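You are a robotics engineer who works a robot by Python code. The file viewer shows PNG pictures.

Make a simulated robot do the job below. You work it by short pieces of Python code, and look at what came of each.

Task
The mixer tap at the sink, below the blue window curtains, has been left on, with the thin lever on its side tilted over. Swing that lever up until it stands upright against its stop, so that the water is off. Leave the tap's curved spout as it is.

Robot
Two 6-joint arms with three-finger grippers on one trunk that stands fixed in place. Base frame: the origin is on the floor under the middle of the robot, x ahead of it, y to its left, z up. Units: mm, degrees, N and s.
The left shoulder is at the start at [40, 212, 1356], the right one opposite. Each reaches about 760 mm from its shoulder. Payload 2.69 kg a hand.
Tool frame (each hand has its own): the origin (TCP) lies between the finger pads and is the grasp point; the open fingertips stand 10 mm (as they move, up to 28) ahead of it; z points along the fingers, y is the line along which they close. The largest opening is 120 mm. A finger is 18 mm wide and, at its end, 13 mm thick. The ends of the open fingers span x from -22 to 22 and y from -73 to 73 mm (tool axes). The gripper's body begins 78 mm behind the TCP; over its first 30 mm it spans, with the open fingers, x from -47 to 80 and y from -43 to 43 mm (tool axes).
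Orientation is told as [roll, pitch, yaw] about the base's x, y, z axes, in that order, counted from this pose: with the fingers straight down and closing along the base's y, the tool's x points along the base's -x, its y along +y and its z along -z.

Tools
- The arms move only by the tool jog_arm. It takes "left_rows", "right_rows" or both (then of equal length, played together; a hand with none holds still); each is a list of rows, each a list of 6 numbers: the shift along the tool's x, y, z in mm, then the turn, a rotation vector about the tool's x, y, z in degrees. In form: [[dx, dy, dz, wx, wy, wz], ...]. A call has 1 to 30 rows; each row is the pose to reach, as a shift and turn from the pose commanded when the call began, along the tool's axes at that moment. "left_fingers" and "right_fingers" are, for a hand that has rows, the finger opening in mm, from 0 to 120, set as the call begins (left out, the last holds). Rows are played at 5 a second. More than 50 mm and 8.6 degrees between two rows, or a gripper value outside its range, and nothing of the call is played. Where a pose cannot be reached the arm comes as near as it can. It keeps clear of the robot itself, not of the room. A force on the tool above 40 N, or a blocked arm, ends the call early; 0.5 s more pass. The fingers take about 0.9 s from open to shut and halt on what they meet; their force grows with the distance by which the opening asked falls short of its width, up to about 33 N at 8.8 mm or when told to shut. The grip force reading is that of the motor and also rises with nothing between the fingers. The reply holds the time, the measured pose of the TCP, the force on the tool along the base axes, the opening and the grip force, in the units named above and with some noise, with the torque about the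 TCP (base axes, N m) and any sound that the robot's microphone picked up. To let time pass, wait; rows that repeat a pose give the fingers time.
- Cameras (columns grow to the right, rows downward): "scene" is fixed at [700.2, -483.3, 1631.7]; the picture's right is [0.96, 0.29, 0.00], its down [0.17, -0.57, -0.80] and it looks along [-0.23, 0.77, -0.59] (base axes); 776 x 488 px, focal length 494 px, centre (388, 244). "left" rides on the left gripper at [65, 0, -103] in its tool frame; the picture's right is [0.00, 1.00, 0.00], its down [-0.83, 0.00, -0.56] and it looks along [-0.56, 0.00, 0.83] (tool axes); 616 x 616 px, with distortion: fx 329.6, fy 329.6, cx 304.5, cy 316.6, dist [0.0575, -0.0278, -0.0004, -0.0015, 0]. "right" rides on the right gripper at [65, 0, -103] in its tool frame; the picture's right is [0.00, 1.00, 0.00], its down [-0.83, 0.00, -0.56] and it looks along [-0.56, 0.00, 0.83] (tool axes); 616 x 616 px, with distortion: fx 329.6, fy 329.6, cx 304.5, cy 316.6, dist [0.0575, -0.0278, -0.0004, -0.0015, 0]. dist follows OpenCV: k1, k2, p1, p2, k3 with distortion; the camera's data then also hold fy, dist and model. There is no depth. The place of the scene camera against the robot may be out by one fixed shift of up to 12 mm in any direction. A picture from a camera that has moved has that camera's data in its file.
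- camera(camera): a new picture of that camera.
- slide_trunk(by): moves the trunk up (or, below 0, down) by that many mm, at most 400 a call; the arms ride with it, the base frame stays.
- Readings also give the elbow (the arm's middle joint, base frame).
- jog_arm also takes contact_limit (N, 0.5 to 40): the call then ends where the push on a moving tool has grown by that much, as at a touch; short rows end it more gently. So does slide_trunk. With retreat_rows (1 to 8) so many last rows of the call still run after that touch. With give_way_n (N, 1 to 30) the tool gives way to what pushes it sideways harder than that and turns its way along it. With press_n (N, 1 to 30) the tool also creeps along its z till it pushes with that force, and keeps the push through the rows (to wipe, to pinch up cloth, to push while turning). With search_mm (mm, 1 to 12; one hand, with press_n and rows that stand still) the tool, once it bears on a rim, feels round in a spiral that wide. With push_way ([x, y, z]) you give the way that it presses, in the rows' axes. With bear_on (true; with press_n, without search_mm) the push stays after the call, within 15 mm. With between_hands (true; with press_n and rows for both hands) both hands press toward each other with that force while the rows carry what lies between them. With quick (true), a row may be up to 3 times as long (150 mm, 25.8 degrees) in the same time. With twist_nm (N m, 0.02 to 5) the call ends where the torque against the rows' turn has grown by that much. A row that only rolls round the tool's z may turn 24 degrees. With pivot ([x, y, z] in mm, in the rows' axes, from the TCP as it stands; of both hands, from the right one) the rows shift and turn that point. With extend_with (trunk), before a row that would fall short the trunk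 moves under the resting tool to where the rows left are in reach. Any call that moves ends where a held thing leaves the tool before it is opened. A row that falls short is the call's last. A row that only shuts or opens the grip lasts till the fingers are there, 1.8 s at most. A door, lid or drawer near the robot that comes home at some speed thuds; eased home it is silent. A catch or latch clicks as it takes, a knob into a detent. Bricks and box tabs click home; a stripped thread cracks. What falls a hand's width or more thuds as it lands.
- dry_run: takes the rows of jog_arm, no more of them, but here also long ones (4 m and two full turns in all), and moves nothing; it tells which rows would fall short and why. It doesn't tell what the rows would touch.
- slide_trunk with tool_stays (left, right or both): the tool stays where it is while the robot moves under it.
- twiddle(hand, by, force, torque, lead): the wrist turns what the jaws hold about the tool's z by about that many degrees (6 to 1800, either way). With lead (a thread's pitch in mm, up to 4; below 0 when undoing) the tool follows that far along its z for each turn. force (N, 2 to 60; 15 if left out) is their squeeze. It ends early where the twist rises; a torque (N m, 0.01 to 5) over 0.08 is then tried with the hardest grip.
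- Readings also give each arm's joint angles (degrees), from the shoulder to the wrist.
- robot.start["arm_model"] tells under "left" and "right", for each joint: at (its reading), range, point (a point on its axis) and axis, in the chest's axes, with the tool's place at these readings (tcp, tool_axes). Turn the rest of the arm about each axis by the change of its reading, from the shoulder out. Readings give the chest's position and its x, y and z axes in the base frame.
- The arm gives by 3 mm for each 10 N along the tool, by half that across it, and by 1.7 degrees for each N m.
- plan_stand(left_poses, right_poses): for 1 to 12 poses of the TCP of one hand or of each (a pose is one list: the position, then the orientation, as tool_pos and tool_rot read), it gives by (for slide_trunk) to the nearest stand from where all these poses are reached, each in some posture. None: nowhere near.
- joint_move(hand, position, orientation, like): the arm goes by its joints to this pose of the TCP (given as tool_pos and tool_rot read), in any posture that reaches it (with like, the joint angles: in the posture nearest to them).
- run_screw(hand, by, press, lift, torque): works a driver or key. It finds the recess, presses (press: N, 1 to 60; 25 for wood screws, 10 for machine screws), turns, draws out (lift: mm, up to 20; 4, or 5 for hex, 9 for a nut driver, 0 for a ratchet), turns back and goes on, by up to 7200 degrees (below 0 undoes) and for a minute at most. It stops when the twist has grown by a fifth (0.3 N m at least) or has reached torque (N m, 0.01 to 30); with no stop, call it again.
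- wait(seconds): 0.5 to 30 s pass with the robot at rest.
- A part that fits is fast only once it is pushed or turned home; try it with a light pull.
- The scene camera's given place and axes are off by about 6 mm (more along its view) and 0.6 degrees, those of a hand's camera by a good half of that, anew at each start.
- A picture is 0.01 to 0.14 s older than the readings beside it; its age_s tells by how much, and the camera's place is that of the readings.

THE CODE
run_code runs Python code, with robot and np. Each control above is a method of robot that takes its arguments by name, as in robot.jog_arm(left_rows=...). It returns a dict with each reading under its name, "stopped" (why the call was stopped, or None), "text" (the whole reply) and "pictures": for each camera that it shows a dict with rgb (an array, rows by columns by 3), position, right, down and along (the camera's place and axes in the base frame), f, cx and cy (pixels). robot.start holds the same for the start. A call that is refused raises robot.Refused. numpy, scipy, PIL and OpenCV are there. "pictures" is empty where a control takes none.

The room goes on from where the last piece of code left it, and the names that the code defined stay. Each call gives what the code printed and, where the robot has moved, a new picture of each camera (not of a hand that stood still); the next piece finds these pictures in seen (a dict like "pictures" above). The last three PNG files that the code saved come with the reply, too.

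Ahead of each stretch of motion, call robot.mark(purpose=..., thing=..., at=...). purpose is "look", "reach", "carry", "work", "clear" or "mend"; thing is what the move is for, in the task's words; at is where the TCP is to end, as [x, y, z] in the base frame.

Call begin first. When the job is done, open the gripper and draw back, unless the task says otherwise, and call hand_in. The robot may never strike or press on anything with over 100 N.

Request:
begin()

```text
The code runs in /workdir/runs/start0.
clock: 0.0
left_tool_pos: [205.6, 713.1, 1156.1]
left_tool_rot: [-0.1, 0.1, 0.0]
left_contact_force: [1.2, -0.5, -0.8]
left_moment: [0.02, 0.02, -0.01]
left_width: 120.1
left_grip_force: 0.0
left_joint angles: [-32.5, 101.9, 0.0, 31.7, 123.6, -82.3, -57.1]
left_elbow: [95.3, 497.8, 1392.3]
right_tool_pos: [552.9, -212.8, 1135.5]
right_tool_rot: [-0.1, 0.1, 0.0]
right_contact_force: [-0.4, 0.1, -0.1]
right_moment: [0.02, 0.02, 0.01]
right_width: 120.1
right_grip_force: 0.1
right_joint angles: [69.8, 0.0, 0.0, 45.3, 0.0, -115.2, 0.0]
right_elbow: [323.3, -207.9, 1279.4]
trunk travel left (down, up): [-483.0, 15.0]
chest position: [1.2, 0.2, 1356.1]
chest axes: [[1.0, 0.0, -0.0002], [0.0, 1.0, -0.0003], [0.0002, 0.0003, 1.0]]
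at 0 s; pictures: scene, right, left
```

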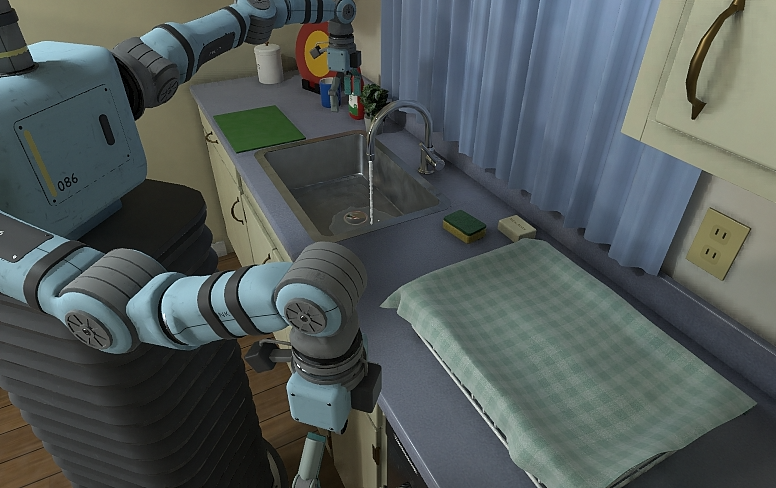

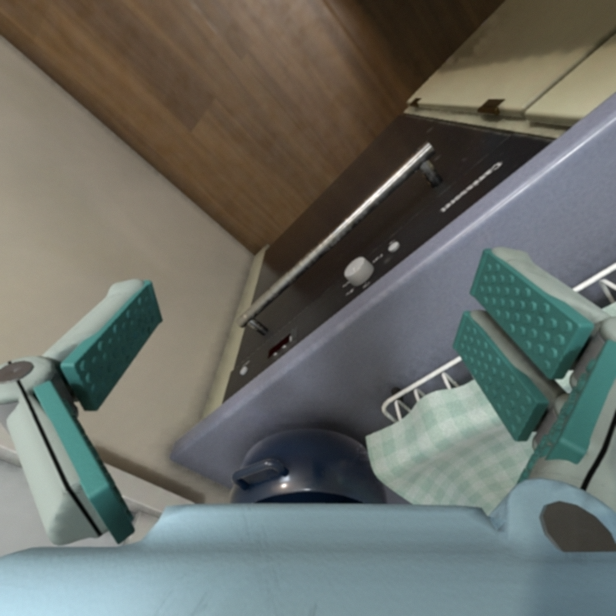

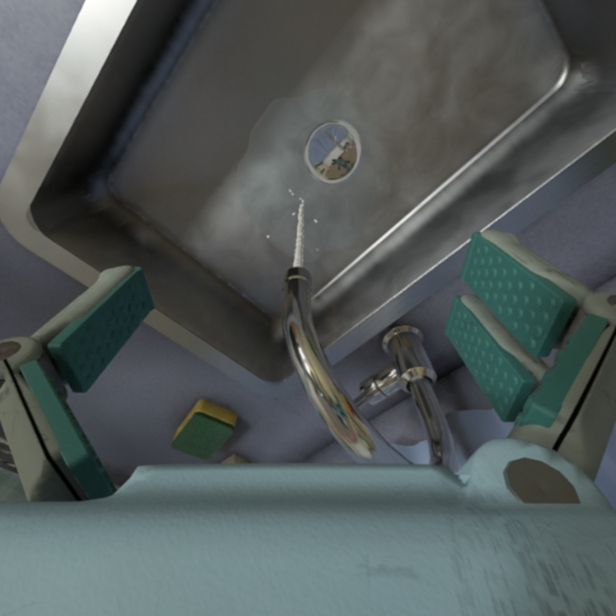

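```python
from PIL import Image
import cv2
P=robot.start['pictures']
for k,v in P.items():
    print(k,{a:b for a,b in v.items() if a!='rgb'})
def crop(p,box,s,name):
    im=Image.fromarray(p['rgb']).crop(box)
    im=im.resize((im.width*s,im.height*s),Image.BICUBIC); im.save(name)
crop(P['scene'],(350,80,470,200),8,'a.png')
crop(P['left'],(320,300,480,480),6,'b.png')
print(robot.start['arm_model'])
print(robot.start.keys())
```

```text
scene {'position': array([ 700.2, -483.3, 1631.7]), 'right': array([0.957 , 0.2901, 0.    ]), 'down': array([ 0.1723, -0.5685, -0.8044]), 'along': array([-0.2334,  0.7698, -0.594 ]), 'f': 494.4, 'cx': 388.0, 'cy': 244.0, 'age_s': 0.074}
right {'position': array([ 489.8, -212.6, 1238.5]), 'right': array([-0.0037,  1.    , -0.0011]), 'down': array([0.8305, 0.0036, 0.557 ]), 'along': array([ 0.557 ,  0.0011, -0.8305]), 'f': 329.6, 'cx': 304.5, 'cy': 316.6, 'fy': 329.6, 'dist': array([ 0.0575, -0.0278, -0.0004, -0.0015,  0.    ]), 'model': 'radial', 'age_s': 0.036}
left {'position': array([ 142.6,  711.1, 1256.7]), 'right': array([0.0045, 1.    , 0.    ]), 'down': array([ 0.831 , -0.0037,  0.5562]), 'along': array([ 0.5562, -0.0024, -0.831 ]), 'f': 329.6, 'cx': 304.5, 'cy': 316.6, 'fy': 329.6, 'dist': array([ 0.0575, -0.0278, -0.0004, -0.0015,  0.    ]), 'model': 'radial', 'age_s': 0.044}
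{'left': {'at': [-32.47, 101.91, 0.0, 31.72, 123.65, -82.29, -57.14], 'range': [[-66.0, 170.0], [-23.0, 147.0], [0.0, 0.0], [2.0, 144.0], [-164.0, 164.0], [-115.0, 115.0], [-172.0, 172.0]], 'point': [[39.8, 147.0, 0.1], [39.8, 211.7, 0.2], [49.5, 297.7, 15.5], [95.6, 498.5, 36.4], [118.5, 576.4, 41.4], [205.8, 711.6, 19.6], [205.9, 711.6, -35.4]], 'axis': [[0.0, -1.0, -0.0003], [0.8438, 0.0002, -0.5367], [0.0, 0.0, 0.0], [-0.5252, 0.2066, -0.8255], [-0.5378, -0.8324, 0.1338], [0.84, -0.5426, 0.0011], [-0.0011, 0.0003, 1.0]], 'slides': [False, False, False, False, False, False, False], 'tcp': [206.0, 711.5, -200.7], 'tool_axes': [[-1.0, -0.0001, -0.0011], [-0.0001, 1.0, -0.0003], [0.0011, -0.0003, -1.0]]}, 'right': {'at': [69.77, 0.0, 0.0, 45.35, -0.01, -115.17, -0.01], 'range': [[-66.0, 170.0], [-23.0, 147.0], [0.0, 0.0], [2.0, 144.0], [-164.0, 164.0], [-115.0, 115.0], [-172.0, 172.0]], 'point': [[39.8, -147.8, 0.1], [39.8, -212.4, 0.0], [122.3, -212.4, -30.4], [324.4, -212.4, -75.3], [405.4, -212.4, -67.9], [552.5, -212.4, 1.1], [552.4, -212.4, -53.9]], 'axis': [[0.0, -1.0, -0.0003], [-0.3456, 0.0003, -0.9384], [0.0, 0.0, 0.0], [0.0, -1.0, -0.0003], [0.9054, -0.0001, 0.4246], [-0.0001, -1.0, -0.0001], [-0.0007, 0.0001, -1.0]], 'slides': [False, False, False, False, False, False, False], 'tcp': [552.3, -212.4, -219.3], 'tool_axes': [[-1.0, -0.0001, 0.0007], [-0.0001, 1.0, 0.0001], [-0.0007, 0.0001, -1.0]]}}
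dict_keys(['stopped', 'text', 'clock', 'left_tool_pos', 'left_tool_rot', 'left_contact_force', 'left_moment', 'left_width', 'left_grip_force', 'left_joint angles', 'left_elbow', 'right_tool_pos', 'right_tool_rot', 'right_contact_force', 'right_moment', 'right_width', 'right_grip_force', 'right_joint angles', 'right_elbow', 'trunk travel left (down, up)', 'chest position', 'chest axes', 'pictures', 'arm_model'])
at 0 s; pictures: a.png, b.png
```

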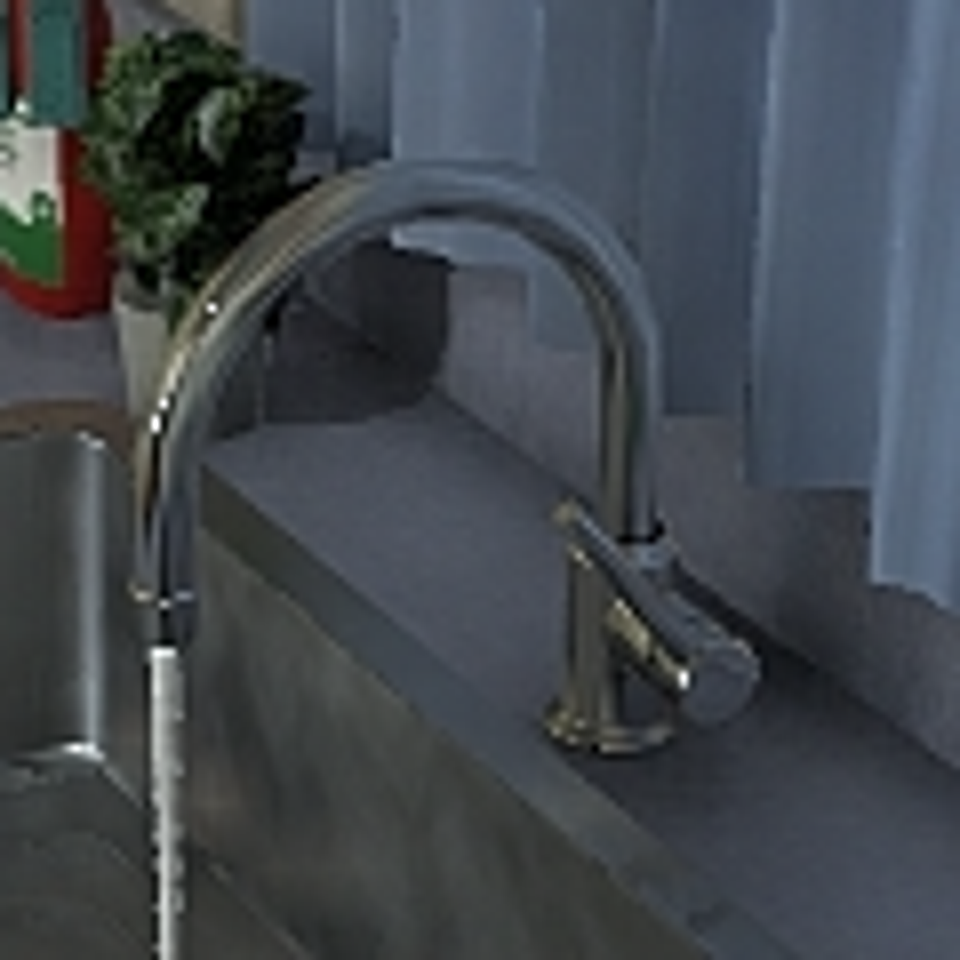

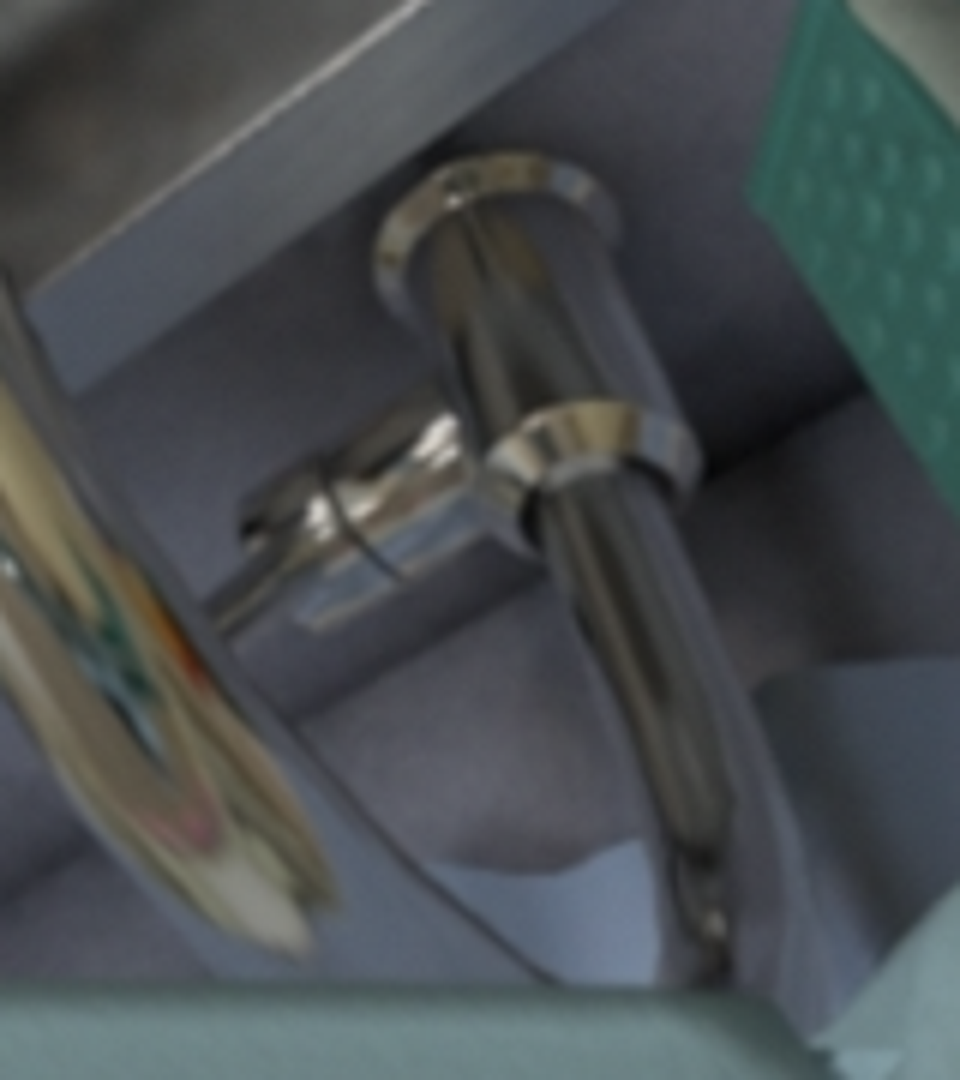

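```python
def ray(p,uv):
    u,v=uv
    if 'dist' in p:
        K=np.array([[p['f'],0,p['cx']],[0,p['fy'],p['cy']],[0,0,1]])
        x,y=cv2.undistortPoints(np.array([[[u,v]]],float),K,np.array(p['dist'])).ravel()
    else: x,y=(u-p['cx'])/p['f'],(v-p['cy'])/p['f']
    d=p['right']*x+p['down']*y+p['along']
    return np.array(p['position'],float),d/np.linalg.norm(d)
def proj(p,X):
    X=np.atleast_2d(X)-p['position']
    c=np.stack([X@p['right'],X@p['down'],X@p['along']],1)
    K=np.array([[p['f'],0,p['cx']],[0,p.get('fy',p['f']),p['cy']],[0,0,1]])
    return cv2.projectPoints(c,np.zeros(3),np.zeros(3),K,np.array(p.get('dist',np.zeros(5)),float))[0].reshape(-1,2)
def tri(*obs):
    A=np.zeros((3,3));b=np.zeros(3);R=[ray(p,uv) for p,uv in obs]
    for o,d in R:
        M=np.eye(3)-np.outer(d,d);A+=M;b+=M@o
    X=np.linalg.solve(A,b)
    return X,[round(float(np.linalg.norm(np.cross(X-o,d))),1) for o,d in R]
def onz(p,uv,z):
    o,d=ray(p,uv);return o+d*(z-o[2])/d[2]
np.set_printoptions(precision=2,suppress=True)
def avg(cam,n=8):
    ps=[robot.camera(camera=cam)['pictures'][cam] for i in range(n)]
    p=dict(ps[0]);p['rgb']=np.mean([q['rgb'].astype(float) for q in ps],0).round().astype(np.uint8)
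    for k in ['position','right','down','along']: p[k]=np.mean([q[k] for q in ps],0)
    return p
S0=avg('scene');L0=avg('left')
S,L=S0,L0
print('base',tri((S,(425.8,169.8)),(L,(402.8,340.3))))
print('collar',tri((S,(427,147)),(L,(418.5,379.5))))
print('nozzle',tri((S,(370.5,160.5)),(L,(297.5,272))))
print('cap',tri((S,(439.8,165)),(L,(365.3,395.5))))
print('drain',tri((S,(355,217)),(L,(332,151.5))))
print('sponge',tri((S,(464,221)),(L,(203,435))))
def crop(p,box,s,name,gamma=0.7,marks=None):
    a=(255*(p['rgb']/255.)**gamma).astype(np.uint8)
    im=Image.fromarray(a).crop(box)
    im=np.array(im.resize((im.width*s,im.height*s),Image.BICUBIC))
    if marks is not None:
        for u,v in proj(p,np.array(marks,float)):
            cv2.circle(im,(int((u+.5-box[0])*s),int((v+.5-box[1])*s)),3,(255,0,0),-1)
    Image.fromarray(im).save(name)
crop(S,(405,125,465,185),16,'a.png')
crop(L,(320,340,420,440),10,'b.png')
crop(S,(230,70,560,270),4,'c.png')
```

```text
base (array([415.9 , 842.36, 912.56]), [4.4, 4.4])
collar (array([415.64, 842.33, 986.85]), [5.7, 5.7])
nozzle (array([280.65, 707.68, 989.34]), [7.3, 7.3])
cap (array([467.58, 790.39, 961.85]), [4.8, 4.8])
drain (array([211.69, 749.87, 761.68]), [4.3, 4.3])
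sponge (array([579.46, 557.11, 937.51]), [5.9, 5.9])
at 0 s; pictures: a.png, b.png, c.png
```

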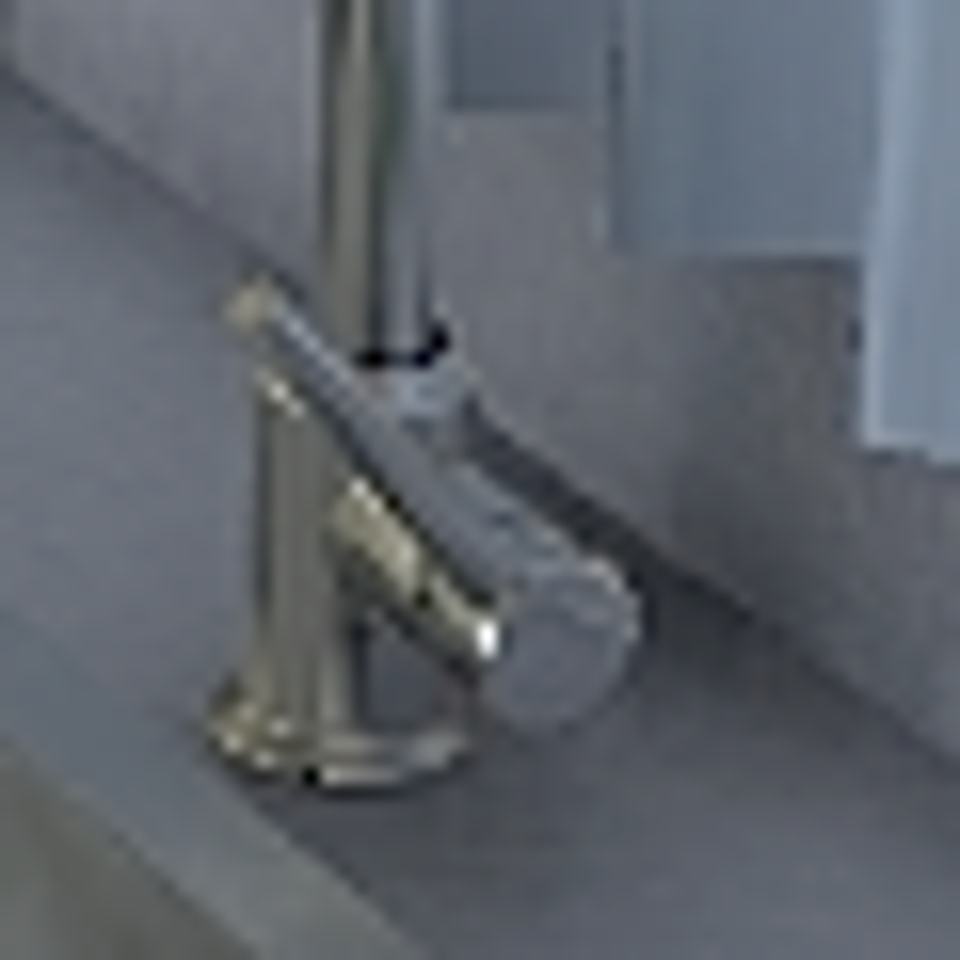

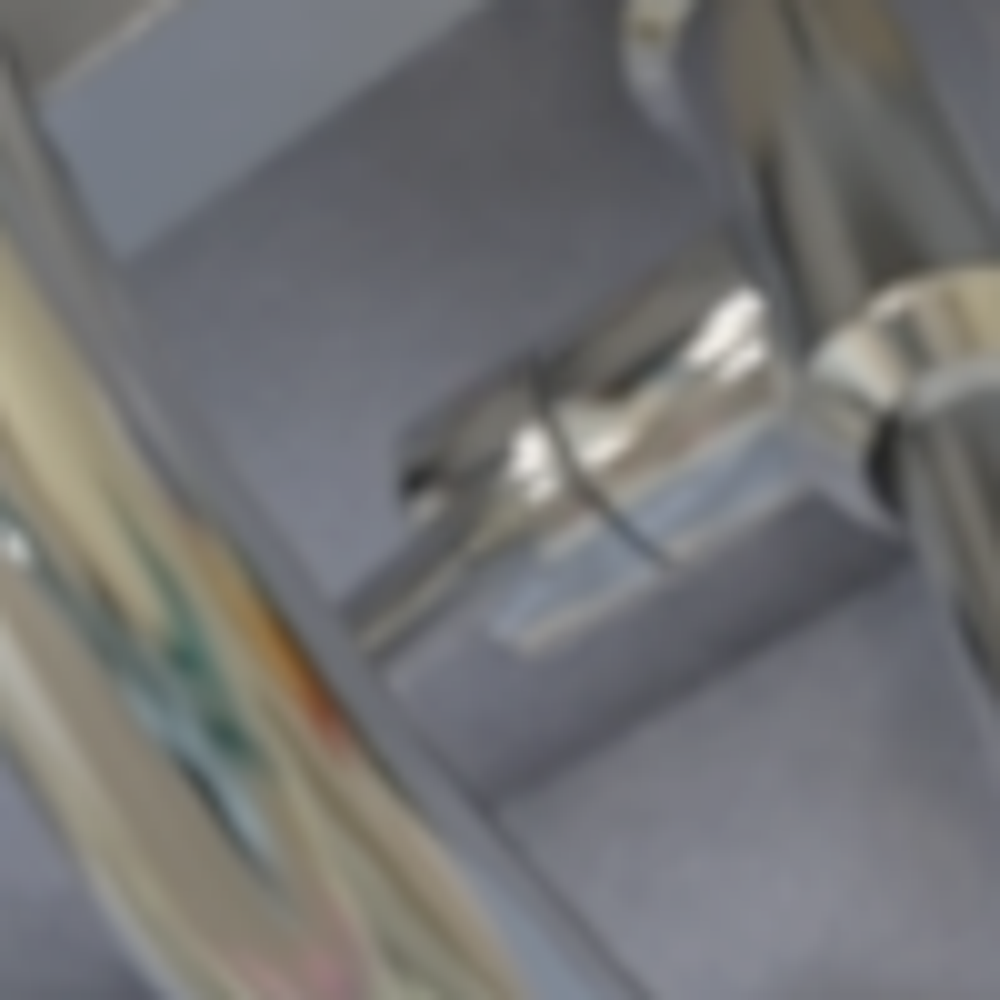

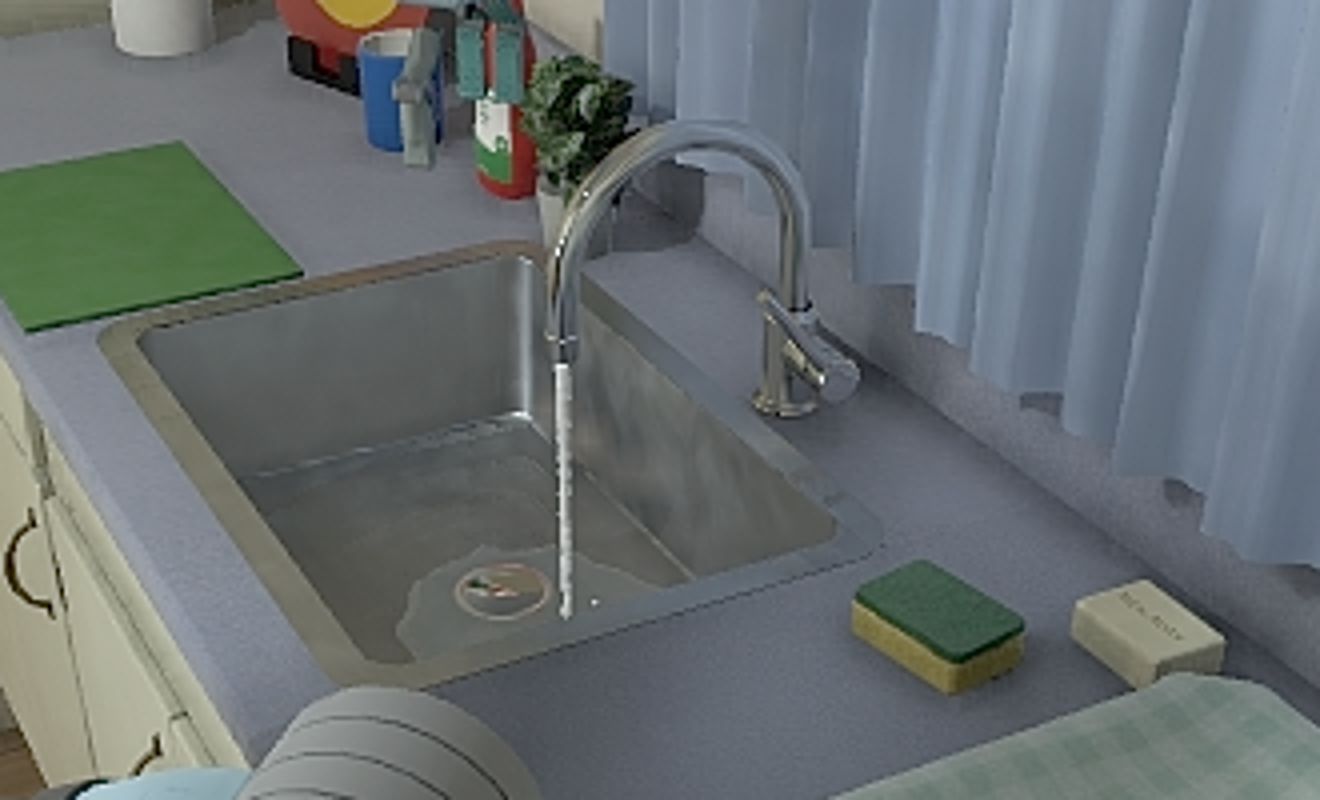

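```python
z0=910
# sink edges
for p,u1,u2 in [(S,(230+588/4,70+270/4),(230+870/4,70+515/4)),(S,(230+100/4,70+350/4),(230+340/4,70+685/4)),(S,(230+430/4,70+688/4),(230+865/4,70+556/4)),(L,(333,366),(615,163)),(L,(143,322),(250,378))]:
    A,B=onz(p,u1,z0),onz(p,u2,z0);d=B-A;print(A,B,np.degrees(np.arctan2(d[1],d[0])))
a=np.array([1,-1,0])/2**.5;n=np.array([1,1,0])/2**.5;up=np.array([0,0,1.])
B0=np.array([415.9,842.4,912])
def loc(X): return np.array([(X-B0)@a,(X-B0)@n,X[2]])
def onplane(p,uv,X0,nn):
    o,d=ray(p,uv);return o+d*((X0-o)@nn)/(d@nn)
print('wall foot',loc(onz(L,(369,420.5),z0)),loc(onz(L,(410,396),z0)),loc(onz(S,(230+1000/4,70+465/4),z0)))
print('scene base',loc(onplane(S,(425.8,169.8),B0,a)),'left base',loc(onplane(L,(402.8,340.3),B0,up)))
print('cap',loc(onplane(S,(439.6,165),B0+73*a,a)))
for off in [55,63,70,80,90]:
    T=onplane(S,(420.1,143.4),B0+off*a,a);print(off,loc(T),proj(L,T))
for uv in [(230+700/4,70+120/4),(230+565/4,70+362/4),(230+808/4,70+250/4),(230+550/4,70+290/4)]:
    print('spout',loc(onplane(S,uv,B0,a)))
for uv in [(368.5,390.5),(356,404.5)]:
  for off in [60,63,66]: print('lever L',off,loc(onplane(L,uv,B0+off*a,a)))
print('curtain',tri((S,(230+812/4,70+247/4)),(L,(447,412))))
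print(loc(np.array([40,212,1356.])),loc(np.array(robot.start['left_tool_pos'])))
```

```text
[ 199.64 1036.2   910.  ] [514.36 704.9  910.  ] -46.46958025919642
[-129.34  776.51  910.  ] [240.31 410.53 910.  ] -44.71467610904397
[294.79 423.75 910.  ] [521.68 651.18 910.  ] 45.067013459206336
[458.35 749.79 910.  ] [ 201.41 1004.89  910.  ] 135.20567116258053
[381.99 506.26 910.  ] [480.69 631.2  910.  ] 51.690003919535535
wall foot [133.38  90.34 910.  ] [ 54.74  90.15 910.  ] [152.96  95.11 910.  ]
scene base [  0.     3.61 915.15] left base [ -1.02  -5.26 912.  ]
cap [ 73.     2.83 965.  ]
55 [  55.    -55.48 1038.03] [[358.55 421.02]]
63 [  63.    -60.51 1042.42] [[349.73 426.04]]
70 [  70.    -64.91 1046.25] [[341.91 430.5 ]]
80 [  80.    -71.19 1051.73] [[330.56 437.  ]]
90 [  90.    -77.48 1057.21] [[318.98 443.64]]
spout [  -0.    -75.15 1147.49]
spout [   0.   -181.39  990.81]
spout [   0.     18.61 1033.76]
spout [  -0.   -191.64 1048.02]
lever L 60 [ 60.   -15.16 966.43]
lever L 63 [ 63.   -10.1  961.01]
lever L 66 [ 66.    -5.03 955.58]
lever L 60 [  60.    -47.54 1008.78]
lever L 63 [  63.    -43.08 1004.14]
lever L 66 [ 66.   -38.61 999.51]
curtain (array([ 426.43,  863.9 , 1025.56]), [7.3, 7.3])
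[ 179.96 -711.56 1356.  ] [ -57.28 -240.13 1156.1 ]
at 0 s; pictures: none, as the robot has not moved
```

```python
from scipy.spatial.transform import Rotation as Rot, Slerp
from scipy.optimize import least_squares
M=robot.start['arm_model']['left']
def fk(q,chest=np.array([1.2,0.2,1356.1])):
    R=np.eye(3);t=np.zeros(3);pts=[]
    for i in range(7):
        p=np.array(M['point'][i]);ax=np.array(M['axis'][i]);pts.append(R@p+t+chest)
        if np.linalg.norm(ax)<.1: continue
        Ri=Rot.from_rotvec(ax/np.linalg.norm(ax)*np.radians(q[i]-M['at'][i])).as_matrix()
        t=R@(p-Ri@p)+t;R=R@Ri
    return R@np.array(M['tcp'])+t+chest,R@np.array(M['tool_axes']).T,pts
idx=[0,1,3,4,5,6]
def ik(X,R,q0,dz=0):
    ch=np.array([1.2,0.2,1356.1+dz])
    def f(x):
        q=np.zeros(7);q[idx]=x;p,r,_=fk(q,ch)
        return np.r_[p-X,200*Rot.from_matrix(r@R.T).as_rotvec()]
    rg=np.array(M['range'])[idx]
    s=least_squares(f,np.clip(np.array(q0)[idx],rg[:,0]+.1,rg[:,1]-.1),bounds=(rg[:,0],rg[:,1]))
    q=np.zeros(7);q[idx]=s.x;return q,np.linalg.norm(s.fun),fk(q,ch)[2]
def W(l): return np.array([B0[0],B0[1],0])+l[0]*a+l[1]*n+l[2]*up
def ori(yaw,pitch,roll):
    y,p=np.radians([yaw,pitch])
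    z=(n*np.cos(y)-a*np.sin(y))*np.cos(p)-up*np.sin(p)
    x=a*np.cos(y)+n*np.sin(y)
    return np.stack([x,np.cross(z,x),z],1)@Rot.from_euler('z',roll,degrees=True).as_matrix()
q0=robot.start['left_joint angles']
for yaw,pitch,dz in [(15,10,-140),(15,0,-180),(20,20,-140),(10,25,-200),(15,30,-200)]:
  for roll in [0,90]:
    R=ori(yaw,pitch,roll);q=q0
    print(yaw,pitch,dz,roll)
    for tip in [(80,-130,1035),(63,-65,1020),(63,-5,1040)]:
        q,e,pts=ik(W(tip)-25*R[:,2],R,q,dz);print('  ',q.round(),round(e,1),'elbow',loc(pts[3]).round(),'wrist',loc(pts[5]).round())
rp=np.array(robot.start['right_tool_pos'])
crop(S,(220,230,420,488),4,'a.png',marks=[rp+[dx,0,dz] for dx in [-100,-65,0,47,75] for dz in [78,103,150,220]])
lp=np.array(robot.start['left_tool_pos'])
crop(S,(280,0,400,130),8,'b.png',marks=[lp,lp+[0,-66,-10],lp+[13,66,-10],lp+[-13,66,-10],lp+[0,0,220],lp+[-65,0,103]])
```

```text
15 10 -140 0
   [-22.  77.   0. 101. 164.  71.  18.] 13.6 elbow [ -21. -508. 1147.] wrist [ 150. -362. 1060.]
   [ -2.  66.   0.  80. 164.  51.  -0.] 1.8 elbow [   8. -505. 1096.] wrist [ 126. -298. 1060.]
   [ 24.  57.   0.  57. 164.  36. -22.] 0.0 elbow [  72. -473. 1082.] wrist [ 125. -238. 1083.]
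15 10 -140 90
   [-32.  90.   0. 102.  -7. -73. 120.] 5.9 elbow [ -10. -487. 1201.] wrist [ 149. -360. 1073.]
   [-60. 113.   0.  80.   2. -57. 152.] 0.0 elbow [  72. -439. 1250.] wrist [ 125. -298. 1063.]
   [-66. 120.   0.  63.   8. -40. 154.] 12.1 elbow [ 103. -429. 1250.] wrist [ 121. -246. 1095.]
15 0 -180 0
   [-33.  90.   0. 103. 164.  79.  33.] 5.6 elbow [ -10. -487. 1161.] wrist [ 149. -364. 1030.]
   [ -3.  67.   0.  81. 152.  52.   9.] 0.0 elbow [   5. -506. 1059.] wrist [ 126. -302. 1020.]
   [ 23.  57.   0.  59. 147.  34.  -7.] 0.0 elbow [  68. -475. 1040.] wrist [ 126. -242. 1040.]
15 0 -180 90
   [-33.  90.   0. 103. 164.  79. -57.] 5.6 elbow [ -10. -487. 1161.] wrist [ 150. -364. 1030.]
   [ -3.  67.   0.  81. 152.  52. -81.] 0.0 elbow [   5. -506. 1059.] wrist [ 126. -302. 1020.]
   [ 23.  57.   0.  59. 147.  34. -97.] 0.0 elbow [  68. -475. 1040.] wrist [ 126. -242. 1040.]
20 20 -140 0
   [  0.  61.   0.  98. 164.  78.  -8.] 38.0 elbow [  19. -510. 1075.] wrist [ 192. -343. 1077.]
   [ 14.  57.   0.  75. 164.  59. -16.] 27.9 elbow [  55. -491. 1066.] wrist [ 164. -277. 1074.]
   [ 40.  51.   0.  49. 164.  45. -35.] 15.5 elbow [ 118. -451. 1094.] wrist [ 157. -214. 1112.]
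20 20 -140 90
   [-22.  90.   0. 102.  10. -73. 107.] 4.5 elbow [  -8. -486. 1206.] wrist [ 164. -344. 1117.]
   [  8.  66.   0.  80.   1. -59.  73.] 0.0 elbow [  23. -491. 1101.] wrist [ 142. -282. 1104.]
   [ 36.  55.   0.  54.  -5. -47.  51.] 0.0 elbow [  96. -456. 1096.] wrist [ 142. -222. 1124.]
10 25 -200 0
   [ -3.  90.   0.  98.  26. -73. 171.] 40.0 elbow [  -7. -484. 1155.] wrist [ 168. -320. 1142.]
   [ -7.  90.   0.  81.  29. -49. 166.] 8.7 elbow [  -7. -484. 1153.] wrist [ 110. -276. 1124.]
   [-45. 117.   0.  54.  63. -18. 172.] 8.5 elbow [  75. -446. 1229.] wrist [  97. -218. 1153.]
10 25 -200 90
   [ -3.  90.   0.  98.  26. -73.  81.] 39.9 elbow [  -7. -484. 1155.] wrist [ 168. -320. 1142.]
   [ -7.  90.   0.  81.  29. -49.  76.] 8.7 elbow [  -7. -484. 1153.] wrist [ 110. -276. 1125.]
   [-44. 116.   0.  58.  49. -21.  95.] 0.0 elbow [  71. -447. 1228.] wrist [ 102. -224. 1144.]
15 30 -200 0
   [  1.  90.   0.  97.  33. -76. 167.] 24.5 elbow [  -7. -484. 1157.] wrist [ 164. -315. 1163.]
   [ 13.  79.   0.  80.  28. -63. 148.] 0.0 elbow [   6. -480. 1106.] wrist [ 118. -270. 1143.]
   [ 52.  59.   0.  51.  11. -59. 115.] 0.0 elbow [  99. -437. 1085.] wrist [ 118. -210. 1163.]
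15 30 -200 90
   [  1.  90.   0.  97.  33. -76.  77.] 24.5 elbow [  -7. -484. 1157.] wrist [ 164. -315. 1163.]
   [ 13.  79.   0.  80.  28. -63.  58.] 0.0 elbow [   6. -480. 1106.] wrist [ 118. -270. 1143.]
   [ 52.  59.   0.  51.  11. -59.  25.] 0.0 elbow [ 100. -437. 1085.] wrist [ 118. -210. 1163.]
at 0 s; pictures: a.png, b.png
```

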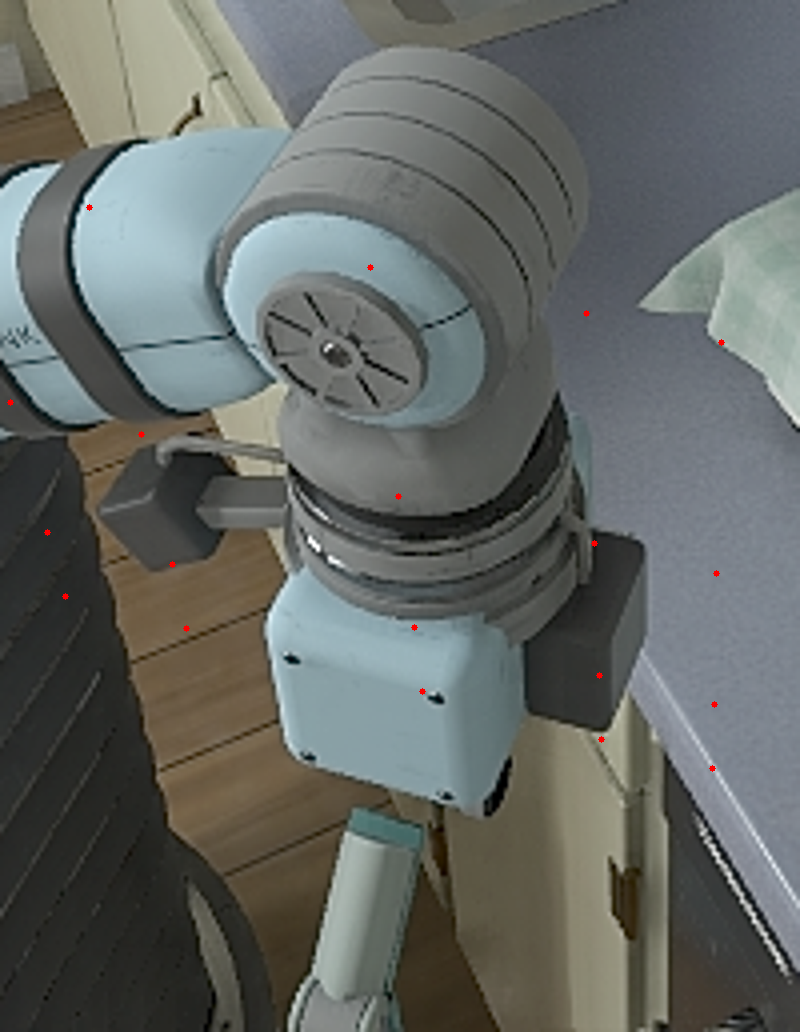

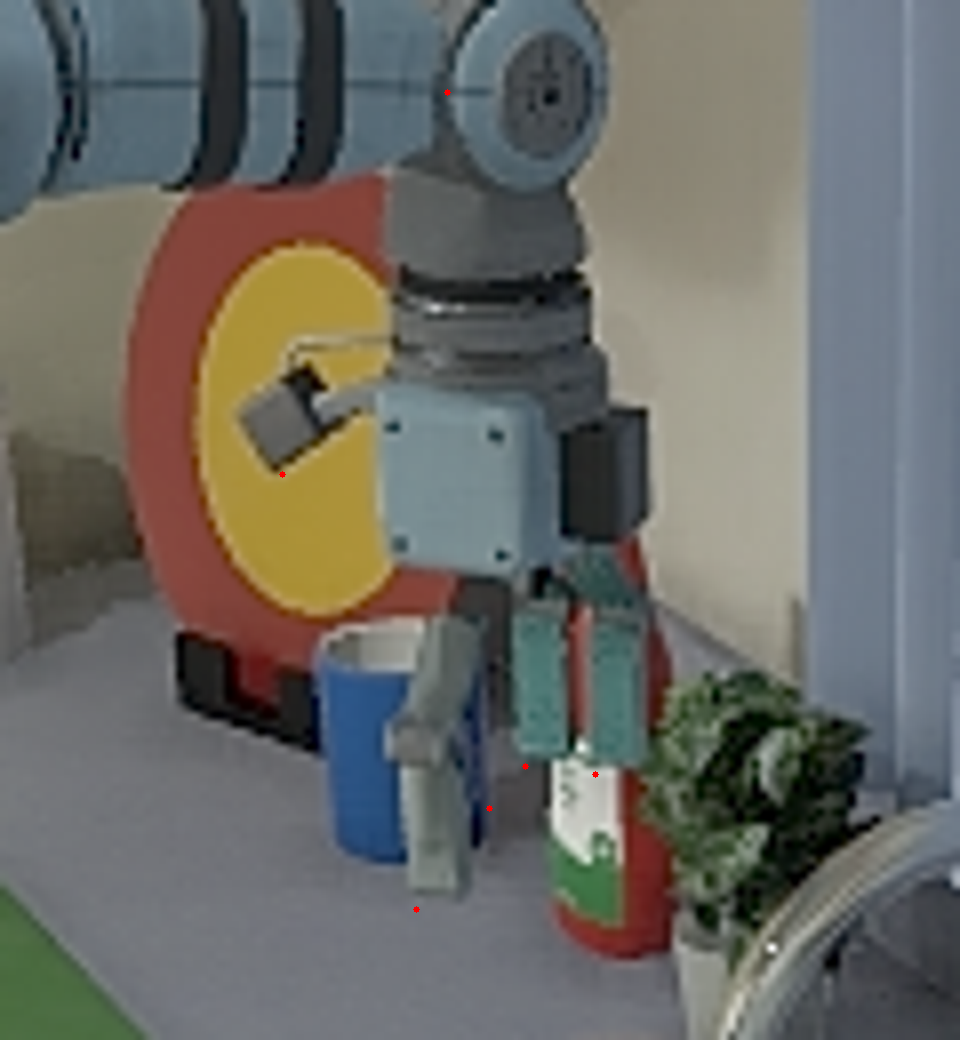

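```python
print('counter edge',loc(onz(S,(284,245),910)),loc(onz(S,(400,432),910)),loc(onz(P['right'],(400,270),910)),'right tcp',loc(rp))
res=[]
for yaw in [5,10,15,20]:
 for pitch in [20,25,30,35]:
  for dz in [-120,-160,-200,-240]:
    R=ori(yaw,pitch,90);q=np.array([-45,115,0,58,70,-30,70.]);Q=[];ok=True
    for tip in [(63,-2,1043),(63,-55,1018),(70,-100,1025)]:
        q,e,pts=ik(W(tip)-25*R[:,2],R,q,dz);Q.append(q);ok&=e<1
    if ok: print(yaw,pitch,dz,*[x[idx].round().astype(int) for x in Q])
```

```text
counter edge [ 160.01 -502.26  910.  ] [ 738.46 -500.46  910.  ] [ 836.58 -507.69  910.  ] right tcp [ 843.01 -649.27 1135.5 ]
20 20 -160 [-63 124  55  39 -30 128] [-50 115  77  23 -47 131] [-27  97  94  15 -63 111]
20 25 -160 [-62 124  51  55 -25 111] [-46 114  76  31 -43 121] [-19  94  93  22 -63  99]
20 30 -160 [-62 125  46  80 -23  88] [-44 115  73  42 -39 110] [-17  95  90  31 -61  93]
20 30 -240 [-50 126  45  91 -30  67] [-26 113  74  53 -46  88] [  7  90  91  34 -73  71]
20 35 -160 [-66 127  37 111 -24  58] [-43 116  69  57 -35  97] [-18  99  87  41 -57  89]
20 35 -200 [-59 127  36 113 -29  52] [-35 115  70  61 -40  87] [ -8  98  87  44 -63  80]
20 35 -240 [-56 128  32 119 -34  43] [-28 116  69  67 -43  78] [ -4 102  87  49 -65  76]
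at 0 s; pictures: none, as the robot has not moved
```

```python
for yaw in [25,30]:
 for pitch in [20,25,30]:
  for dz in [-150,-180,-210]:
    R=ori(yaw,pitch,35);q=np.array([-45,120,0,58,70,-30,130.]);Q=[];ok=True
    for tip in [(63,5,1043),(63,-55,1018),(70,-105,1020)]:
        q,e,pts=ik(W(tip)-25*R[:,2],R,q,dz);Q.append(q);ok&=e<1
    print(ok,yaw,pitch,dz,*[x[idx].round().astype(int) for x in Q])
```

```text
False 25 20 -150 [-66 127  50  55 -30 172] [-47 116  75  38 -44 172] [-31 100  95  18 -65 172]
False 25 20 -180 [-66 128  48  56 -31 171] [-42 115  77  35 -49 172] [-31 105  95  22 -67 172]
False 25 20 -210 [-60 128  49  59 -32 164] [-40 116  78  34 -52 172] [-21 101  96  23 -70 162]
False 25 25 -150 [-66 127  48  62 -27 166] [-51 119  71  45 -41 172] [-34 106  92  27 -61 172]
False 25 25 -180 [-66 129  43  75 -28 153] [-45 118  74  41 -46 172] [-27 105  93  29 -65 166]
True 25 25 -210 [-60 128  44  77 -30 146] [-39 117  76  43 -48 166] [-18 102  94  31 -68 156]
False 25 30 -150 [-66 127  44  82 -25 147] [-52 120  70  48 -40 171] [-34 108  89  36 -58 168]
False 25 30 -180 [-66 129  38  96 -27 132] [-44 119  71  51 -43 163] [-24 105  91  37 -62 158]
True 25 30 -210 [-63 129  35 102 -30 123] [-38 118  72  54 -45 156] [-16 104  91  39 -66 151]
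False 30 20 -150 [-66 129  51  58 -34 172] [-62 128  62  58 -43 172] [-31 102  95  22 -67 172]
False 30 20 -180 [-66 130  48  62 -35 169] [-52 124  70  49 -48 172] [-31 107  94  27 -68 172]
False 30 20 -210 [-66 131  42  71 -35 159] [-45 122  74  45 -52 172] [-30 111  94  31 -70 172]
False 30 25 -150 [-66 129  49  67 -31 165] [-58 126  65  56 -42 172] [-35 109  91  33 -62 172]
False 30 25 -180 [-66 130  43  77 -32 154] [-51 123  70  51 -47 172] [-34 112  91  37 -64 172]
True 30 25 -210 [-66 132  37  88 -33 142] [-45 122  72  50 -50 169] [-29 113  91  39 -67 168]
False 30 30 -150 [-66 129  44  82 -29 150] [-56 124  66  56 -41 172] [-39 114  87  43 -58 172]
False 30 30 -180 [-66 130  38  93 -31 138] [-50 123  68  58 -44 165] [-33 114  88  44 -61 168]
False 30 30 -210 [-66 132  32 103 -34 127] [-44 123  68  60 -46 159] [-27 113  88  46 -64 161]
at 0 s; pictures: none, as the robot has not moved
```

```python
for yaw in [15,22]:
 for pitch in [10,20,25]:
  for dz in [-50,-80,-110]:
    R=ori(yaw,pitch,25);q=np.array([20,50,0,58,0,-45,110.]);Q=[];ok=True
    for tip in [(63,8,1043),(63,-55,1018),(70,-105,1020)]:
        q,e,pts=ik(W(tip)-25*R[:,2],R,q,dz);Q.append(q);ok&=e<1
    print(ok,yaw,pitch,dz,*[x[idx].round().astype(int) for x in Q])
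sp=np.array([W((0,0,z)) for z in range(910,1050,5)]+[W((0,-92+92*np.cos(t),1048+92*np.sin(t))) for t in np.linspace(0,np.pi,60)]+[W((0,-184,z)) for z in range(985,1050,5)])
def boxpts(x,y,z): return np.array([[i,j,k] for i in np.linspace(*x,7) for j in np.linspace(*y,9) for k in np.linspace(*z,7)])
def handpts(w): return np.vstack([boxpts((-22,22),(-w/2-13,w/2+13),(-20,10 if w>110 else 28)),boxpts((-22,22),(-max(w/2+25,45),max(w/2+25,45)),(-78,-20)),boxpts((-47,85),(-43,43),(-140,-78)),boxpts((-45,45),(-45,45),(-250,-140))])
from scipy.spatial.distance import cdist
def clr(X,R,w): return cdist(handpts(w)@R.T+X,sp).min()-13
R1=ori(20,20,25);dz=-100
q1,e,_=ik(W((70,-105,1020))-25*R1[:,2],R1,[0,60,0,80,0,-60,130],dz);print(q1,e)
for s in np.linspace(0,1,11):
    X,R,pts=fk(np.array(q0)*(1-s)+q1*s);print(round(s,1),loc(X).round(),(R[:,2]@np.stack([a,n,up],1)),round(clr(X,R,120)),round(clr(X,R,0)))
```

```text
False 15 10 -50 [ 41  46  21 -69 -16 172] [  9  50  59 -38 -35 160] [ -7  54  79 -32 -50 164]
True 15 10 -80 [ 35  49  35 -41 -21 148] [  6  54  66 -29 -40 155] [-10  60  85 -26 -54 163]
True 15 10 -110 [ 32  52  44 -26 -27 136] [  4  59  72 -22 -44 152] [-14  67  90 -19 -58 165]
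True 15 20 -50 [ 42  49  26 -18 -20 121] [  9  55  63 -12 -40 140] [ -8  62  83 -11 -52 154]
True 15 20 -80 [ 38  52  38  -8 -29 115] [  7  59  69  -6 -44 139] [-12  69  88  -5 -56 157]
True 15 20 -110 [ 37  54  45  -2 -35 111] [  6  64  74  -1 -48 138] [-18  78  92   1 -58 164]
True 15 25 -50 [ 47  50  23  -5 -24 106] [ 11  57  64  -1 -42 131] [ -8  65  84  -1 -53 150]
True 15 25 -80 [ 43  52  35   1 -33 104] [  9  61  69   4 -47 131] [-12  72  88   5 -56 154]
True 15 25 -110 [ 42  54  42   4 -39 102] [  9  65  73   8 -50 130] [-21  85  91  11 -56 165]
False 22 10 -50 [ 47  44  15 -72 -23 172] [ 16  46  55 -41 -42 157] [  1  49  76 -34 -56 158]
True 22 10 -80 [ 44  45  26 -54 -26 155] [ 13  50  63 -33 -47 152] [ -1  54  82 -28 -60 156]
True 22 10 -110 [ 39  48  38 -38 -33 141] [ 12  53  69 -26 -51 148] [ -3  59  88 -22 -65 155]
False 22 20 -50 [ 54  45  12 -44 -21 141] [ 54  41   2 -74 -25 172] [ 54  37   2 -74 -37 172]
True 22 20 -80 [ 46  48  31 -23 -32 125] [ 15  54  66 -12 -51 137] [ -1  61  86  -9 -64 149]
True 22 20 -110 [ 44  50  39 -16 -39 119] [ 15  58  71  -7 -56 135] [ -3  66  90  -3 -67 149]
False 22 25 -50 [ 57  46  12 -28 -24 124] [ 58  43   2 -51 -24 147] [ 58  38   2 -59 -35 155]
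True 22 25 -80 [ 51  48  28 -15 -35 114] [ 17  56  66  -4 -54 131] [  0  63  86   0 -65 145]
True 22 25 -110 [ 49  50  36 -10 -41 110] [ 17  59  70   0 -58 129] [ -1  69  89   5 -68 146]
[ -5.56  66.85   0.    89.27  -3.63 -63.9  151.69] 3.4559424289581537e-13
0.0 [ -56. -240. 1155.] [-0. -0. -1.] 69 61
0.1 [ -79. -255. 1127.] [-0.13 -0.05 -0.99] 78 77
0.2 [ -97. -262. 1103.] [-0.25 -0.07 -0.96] 71 73
0.3 [-108. -261. 1084.] [-0.37 -0.04 -0.93] 50 57
0.4 [-110. -252. 1069.] [-0.46  0.03 -0.89] 26 47
0.5 [-103. -234. 1059.] [-0.53  0.15 -0.84] 1 36
0.6 [ -85. -211. 1056.] [-0.56  0.29 -0.78] -11 17
0.7 [ -57. -186. 1059.] [-0.55  0.45 -0.7 ] -11 -12
0.8 [ -19. -161. 1072.] [-0.5   0.61 -0.61] -10 -11
0.9 [  27. -140. 1095.] [-0.42  0.76 -0.49] -12 -5
1.0 [  78. -127. 1129.] [-0.32  0.88 -0.34] 27 37
at 0 s; pictures: none, as the robot has not moved
```

```python
Rref=np.diag([-1.,1,-1])
def rpy2R(r): return Rot.from_euler('xyz',r,degrees=True).as_matrix()@Rref
def rows_from(X0,R0,poses): return [list(map(float,np.r_[R0.T@(X-X0),Rot.from_matrix(R0.T@R).as_rotvec(degrees=True)])) for X,R in poses]
X0=np.array(robot.start['left_tool_pos']);R0=rpy2R(robot.start['left_tool_rot'])
def path(X0,R0,C,X1,R1,N):
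    sl=Slerp([0,1],Rot.from_matrix([R0,R1]));out=[]
    for i in range(1,N+1):
        u=i/N;s=0.6*u+0.4*(3*u*u-2*u**3)
        out.append(((1-s)**2*X0+2*s*(1-s)*C+s*s*X1,sl(s).as_matrix()))
    return out
def check(ps,q,dz=0,step=2):
    for i,(X,R) in enumerate(ps):
        q,e,pts=ik(X,R,q,dz)
        if i%step==step-1 or e>1: print(i,loc(X).round(),q[idx].round(),round(e,1),'clr',round(clr(X,R,120 if i<7 else 0)))
    return q
for yaw,pitch,roll,dz,pre in [(20,25,35,-230,(68,-95,995)),(20,20,25,-100,(68,-95,995))]:
    R1=ori(yaw,pitch,roll);X1=W(pre)-25*R1[:,2]-dz*up
    ps=path(X0,R0,W((60,-280,1185 if dz<-200 else 1160)),X1,R1,22)
    ps2=[(W(t)-25*R1[:,2]-dz*up,R1) for t in [(63,-55,1018),(63,-35,1032),(63,-15,1040),(63,8,1043)]]
    check(ps+ps2,q0)
    print(robot.dry_run(left_rows=rows_from(X0,R0,ps+ps2))['text'])
```

```text
1 [ -43. -244. 1160.] [  8.  90.  40.  87. -93. -43.] 6.4 clr 68
2 [ -34. -246. 1162.] [  9.  90.  40.  88. -93. -39.] 14.2 clr 68
3 [ -26. -247. 1165.] [ 10.  90.  41.  90. -93. -35.] 22.5 clr 69
4 [ -17. -248. 1168.] [ 11.  90.  41.  91. -92. -29.] 31.3 clr 69
5 [  -7. -248. 1171.] [ 11.  90.  42.  92. -91. -24.] 40.4 clr 71
6 [   2. -246. 1174.] [ 12.  90.  43.  92. -89. -17.] 49.5 clr 72
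7 [  10. -244. 1178.] [ 13.  90.  45.  92. -88. -10.] 58.4 clr 59
8 [  19. -240. 1182.] [ 13.  90.  48.  92. -86.  -2.] 66.6 clr 61
9 [  27. -235. 1186.] [ 14.  90.  52.  89. -83.   8.] 74.0 clr 62
10 [  35. -229. 1190.] [ 14.  90.  57.  86. -81.  20.] 79.8 clr 64
11 [  42. -222. 1195.] [ 13.  90.  64.  80. -79.  35.] 83.4 clr 66
12 [  48. -213. 1199.] [ 11.  90.  72.  72. -77.  52.] 84.2 clr 67
13 [  53. -204. 1204.] [  8.  90.  80.  63. -75.  69.] 81.6 clr 69
14 [  58. -193. 1208.] [  5.  90.  87.  54. -74.  86.] 75.8 clr 70
15 [  63. -182. 1213.] [  2.  90.  91.  46. -73.  99.] 67.4 clr 71
16 [  66. -171. 1217.] [ -1.  90.  93.  40. -72. 110.] 57.2 clr 73
17 [  69. -159. 1221.] [ -3.  90.  94.  35. -71. 119.] 46.1 clr 74
18 [  71. -148. 1225.] [ -4.  90.  94.  31. -70. 126.] 34.7 clr 76
19 [  73. -136. 1229.] [ -5.  90.  93.  28. -69. 132.] 23.4 clr 78
20 [  75. -126. 1233.] [ -6.  90.  93.  26. -68. 137.] 12.7 clr 80
21 [  76. -116. 1236.] [ -6.  90.  92.  25. -67. 141.] 2.9 clr 83
23 [  71.  -56. 1273.] [-35. 116.  70.  47. -41. 153.] 0.0 clr 109
25 [  71.  -13. 1284.] [-54. 126.  46.  76. -26. 139.] 0.0 clr 122
left hand would fall short: row 2, 3, 4, 5, 6, 7, 8, 9, 10, 11, 12, 13, 14, 15, 16, 17, 18, 19, 20, 21, 22, 23, 24, 25, 26 (row 2: the arm is stretched; short by 9.0 mm and 5.0 degrees; another posture of the arm reaches the last pose; with extend_with the robot looks for a place from which the rows are in reach)
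1 [ -43. -244. 1156.] [  7.  90.  39.  89. -92. -44.] 6.6 clr 67
2 [ -34. -246. 1156.] [  7.  90.  39.  91. -92. -40.] 14.6 clr 65
3 [ -26. -247. 1156.] [  7.  90.  39.  94. -90. -36.] 23.3 clr 63
4 [ -17. -248. 1155.] [  6.  90.  38.  97. -89. -31.] 32.7 clr 62
5 [  -7. -248. 1155.] [  4.  90.  38. 100. -86. -27.] 42.5 clr 60
6 [   2. -246. 1153.] [  3.  90.  38. 104. -83. -22.] 52.5 clr 59
7 [  11. -244. 1152.] [  1.  90.  39. 107. -80. -16.] 62.6 clr 42
8 [  19. -240. 1150.] [ -1.  90.  40. 109. -76. -10.] 72.3 clr 40
9 [  27. -235. 1148.] [ -4.  90.  43. 111. -71.  -3.] 81.4 clr 37
10 [  35. -229. 1145.] [ -5.  90.  47. 110. -65.   7.] 89.4 clr 34
11 [  42. -222. 1142.] [ -7.  90.  55. 101. -58.  25.] 95.5 clr 31
12 [  48. -214. 1139.] [-10.  90.  76.  69. -54.  70.] 96.8 clr 28
13 [  54. -204. 1135.] [-23.  90.  94.  32. -56. 120.] 87.8 clr 25
14 [  59. -194. 1131.] [-31.  90.  97.  16. -56. 143.] 72.9 clr 24
15 [  63. -183. 1127.] [-34.  90.  97.   8. -56. 155.] 56.2 clr 24
16 [  66. -171. 1123.] [-35.  90.  96.   5. -56. 163.] 39.2 clr 26
17 [  69. -160. 1119.] [-36.  90.  95.   4. -55. 169.] 22.5 clr 26
18 [  72. -148. 1114.] [-34.  89.  94.   3. -55. 172.] 6.6 clr 25
19 [  74. -137. 1111.] [-19.  75.  91.   0. -57. 158.] 0.0 clr 28
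21 [  76. -117. 1104.] [ -1.  60.  82.  -9. -59. 148.] 0.0 clr 40
23 [  71.  -57. 1141.] [ 20.  56.  64.  -7. -49. 130.] 0.0 clr 26
25 [  71.  -14. 1152.] [ 42.  51.  39. -14. -36. 118.] 0.0 clr 32
left hand would fall short: row 2, 3, 4, 5, 6, 7, 8, 9, 10, 11, 12, 13, 14, 15, 16, 17, 18, 19, 20, 21, 22, 23, 24, 25, 26 (row 2: the arm is stretched; short by 7.0 mm and 4.0 degrees; another posture of the arm reaches the last pose; with extend_with the robot looks for a place from which the rows are in reach)
at 0 s; pictures: scene
```

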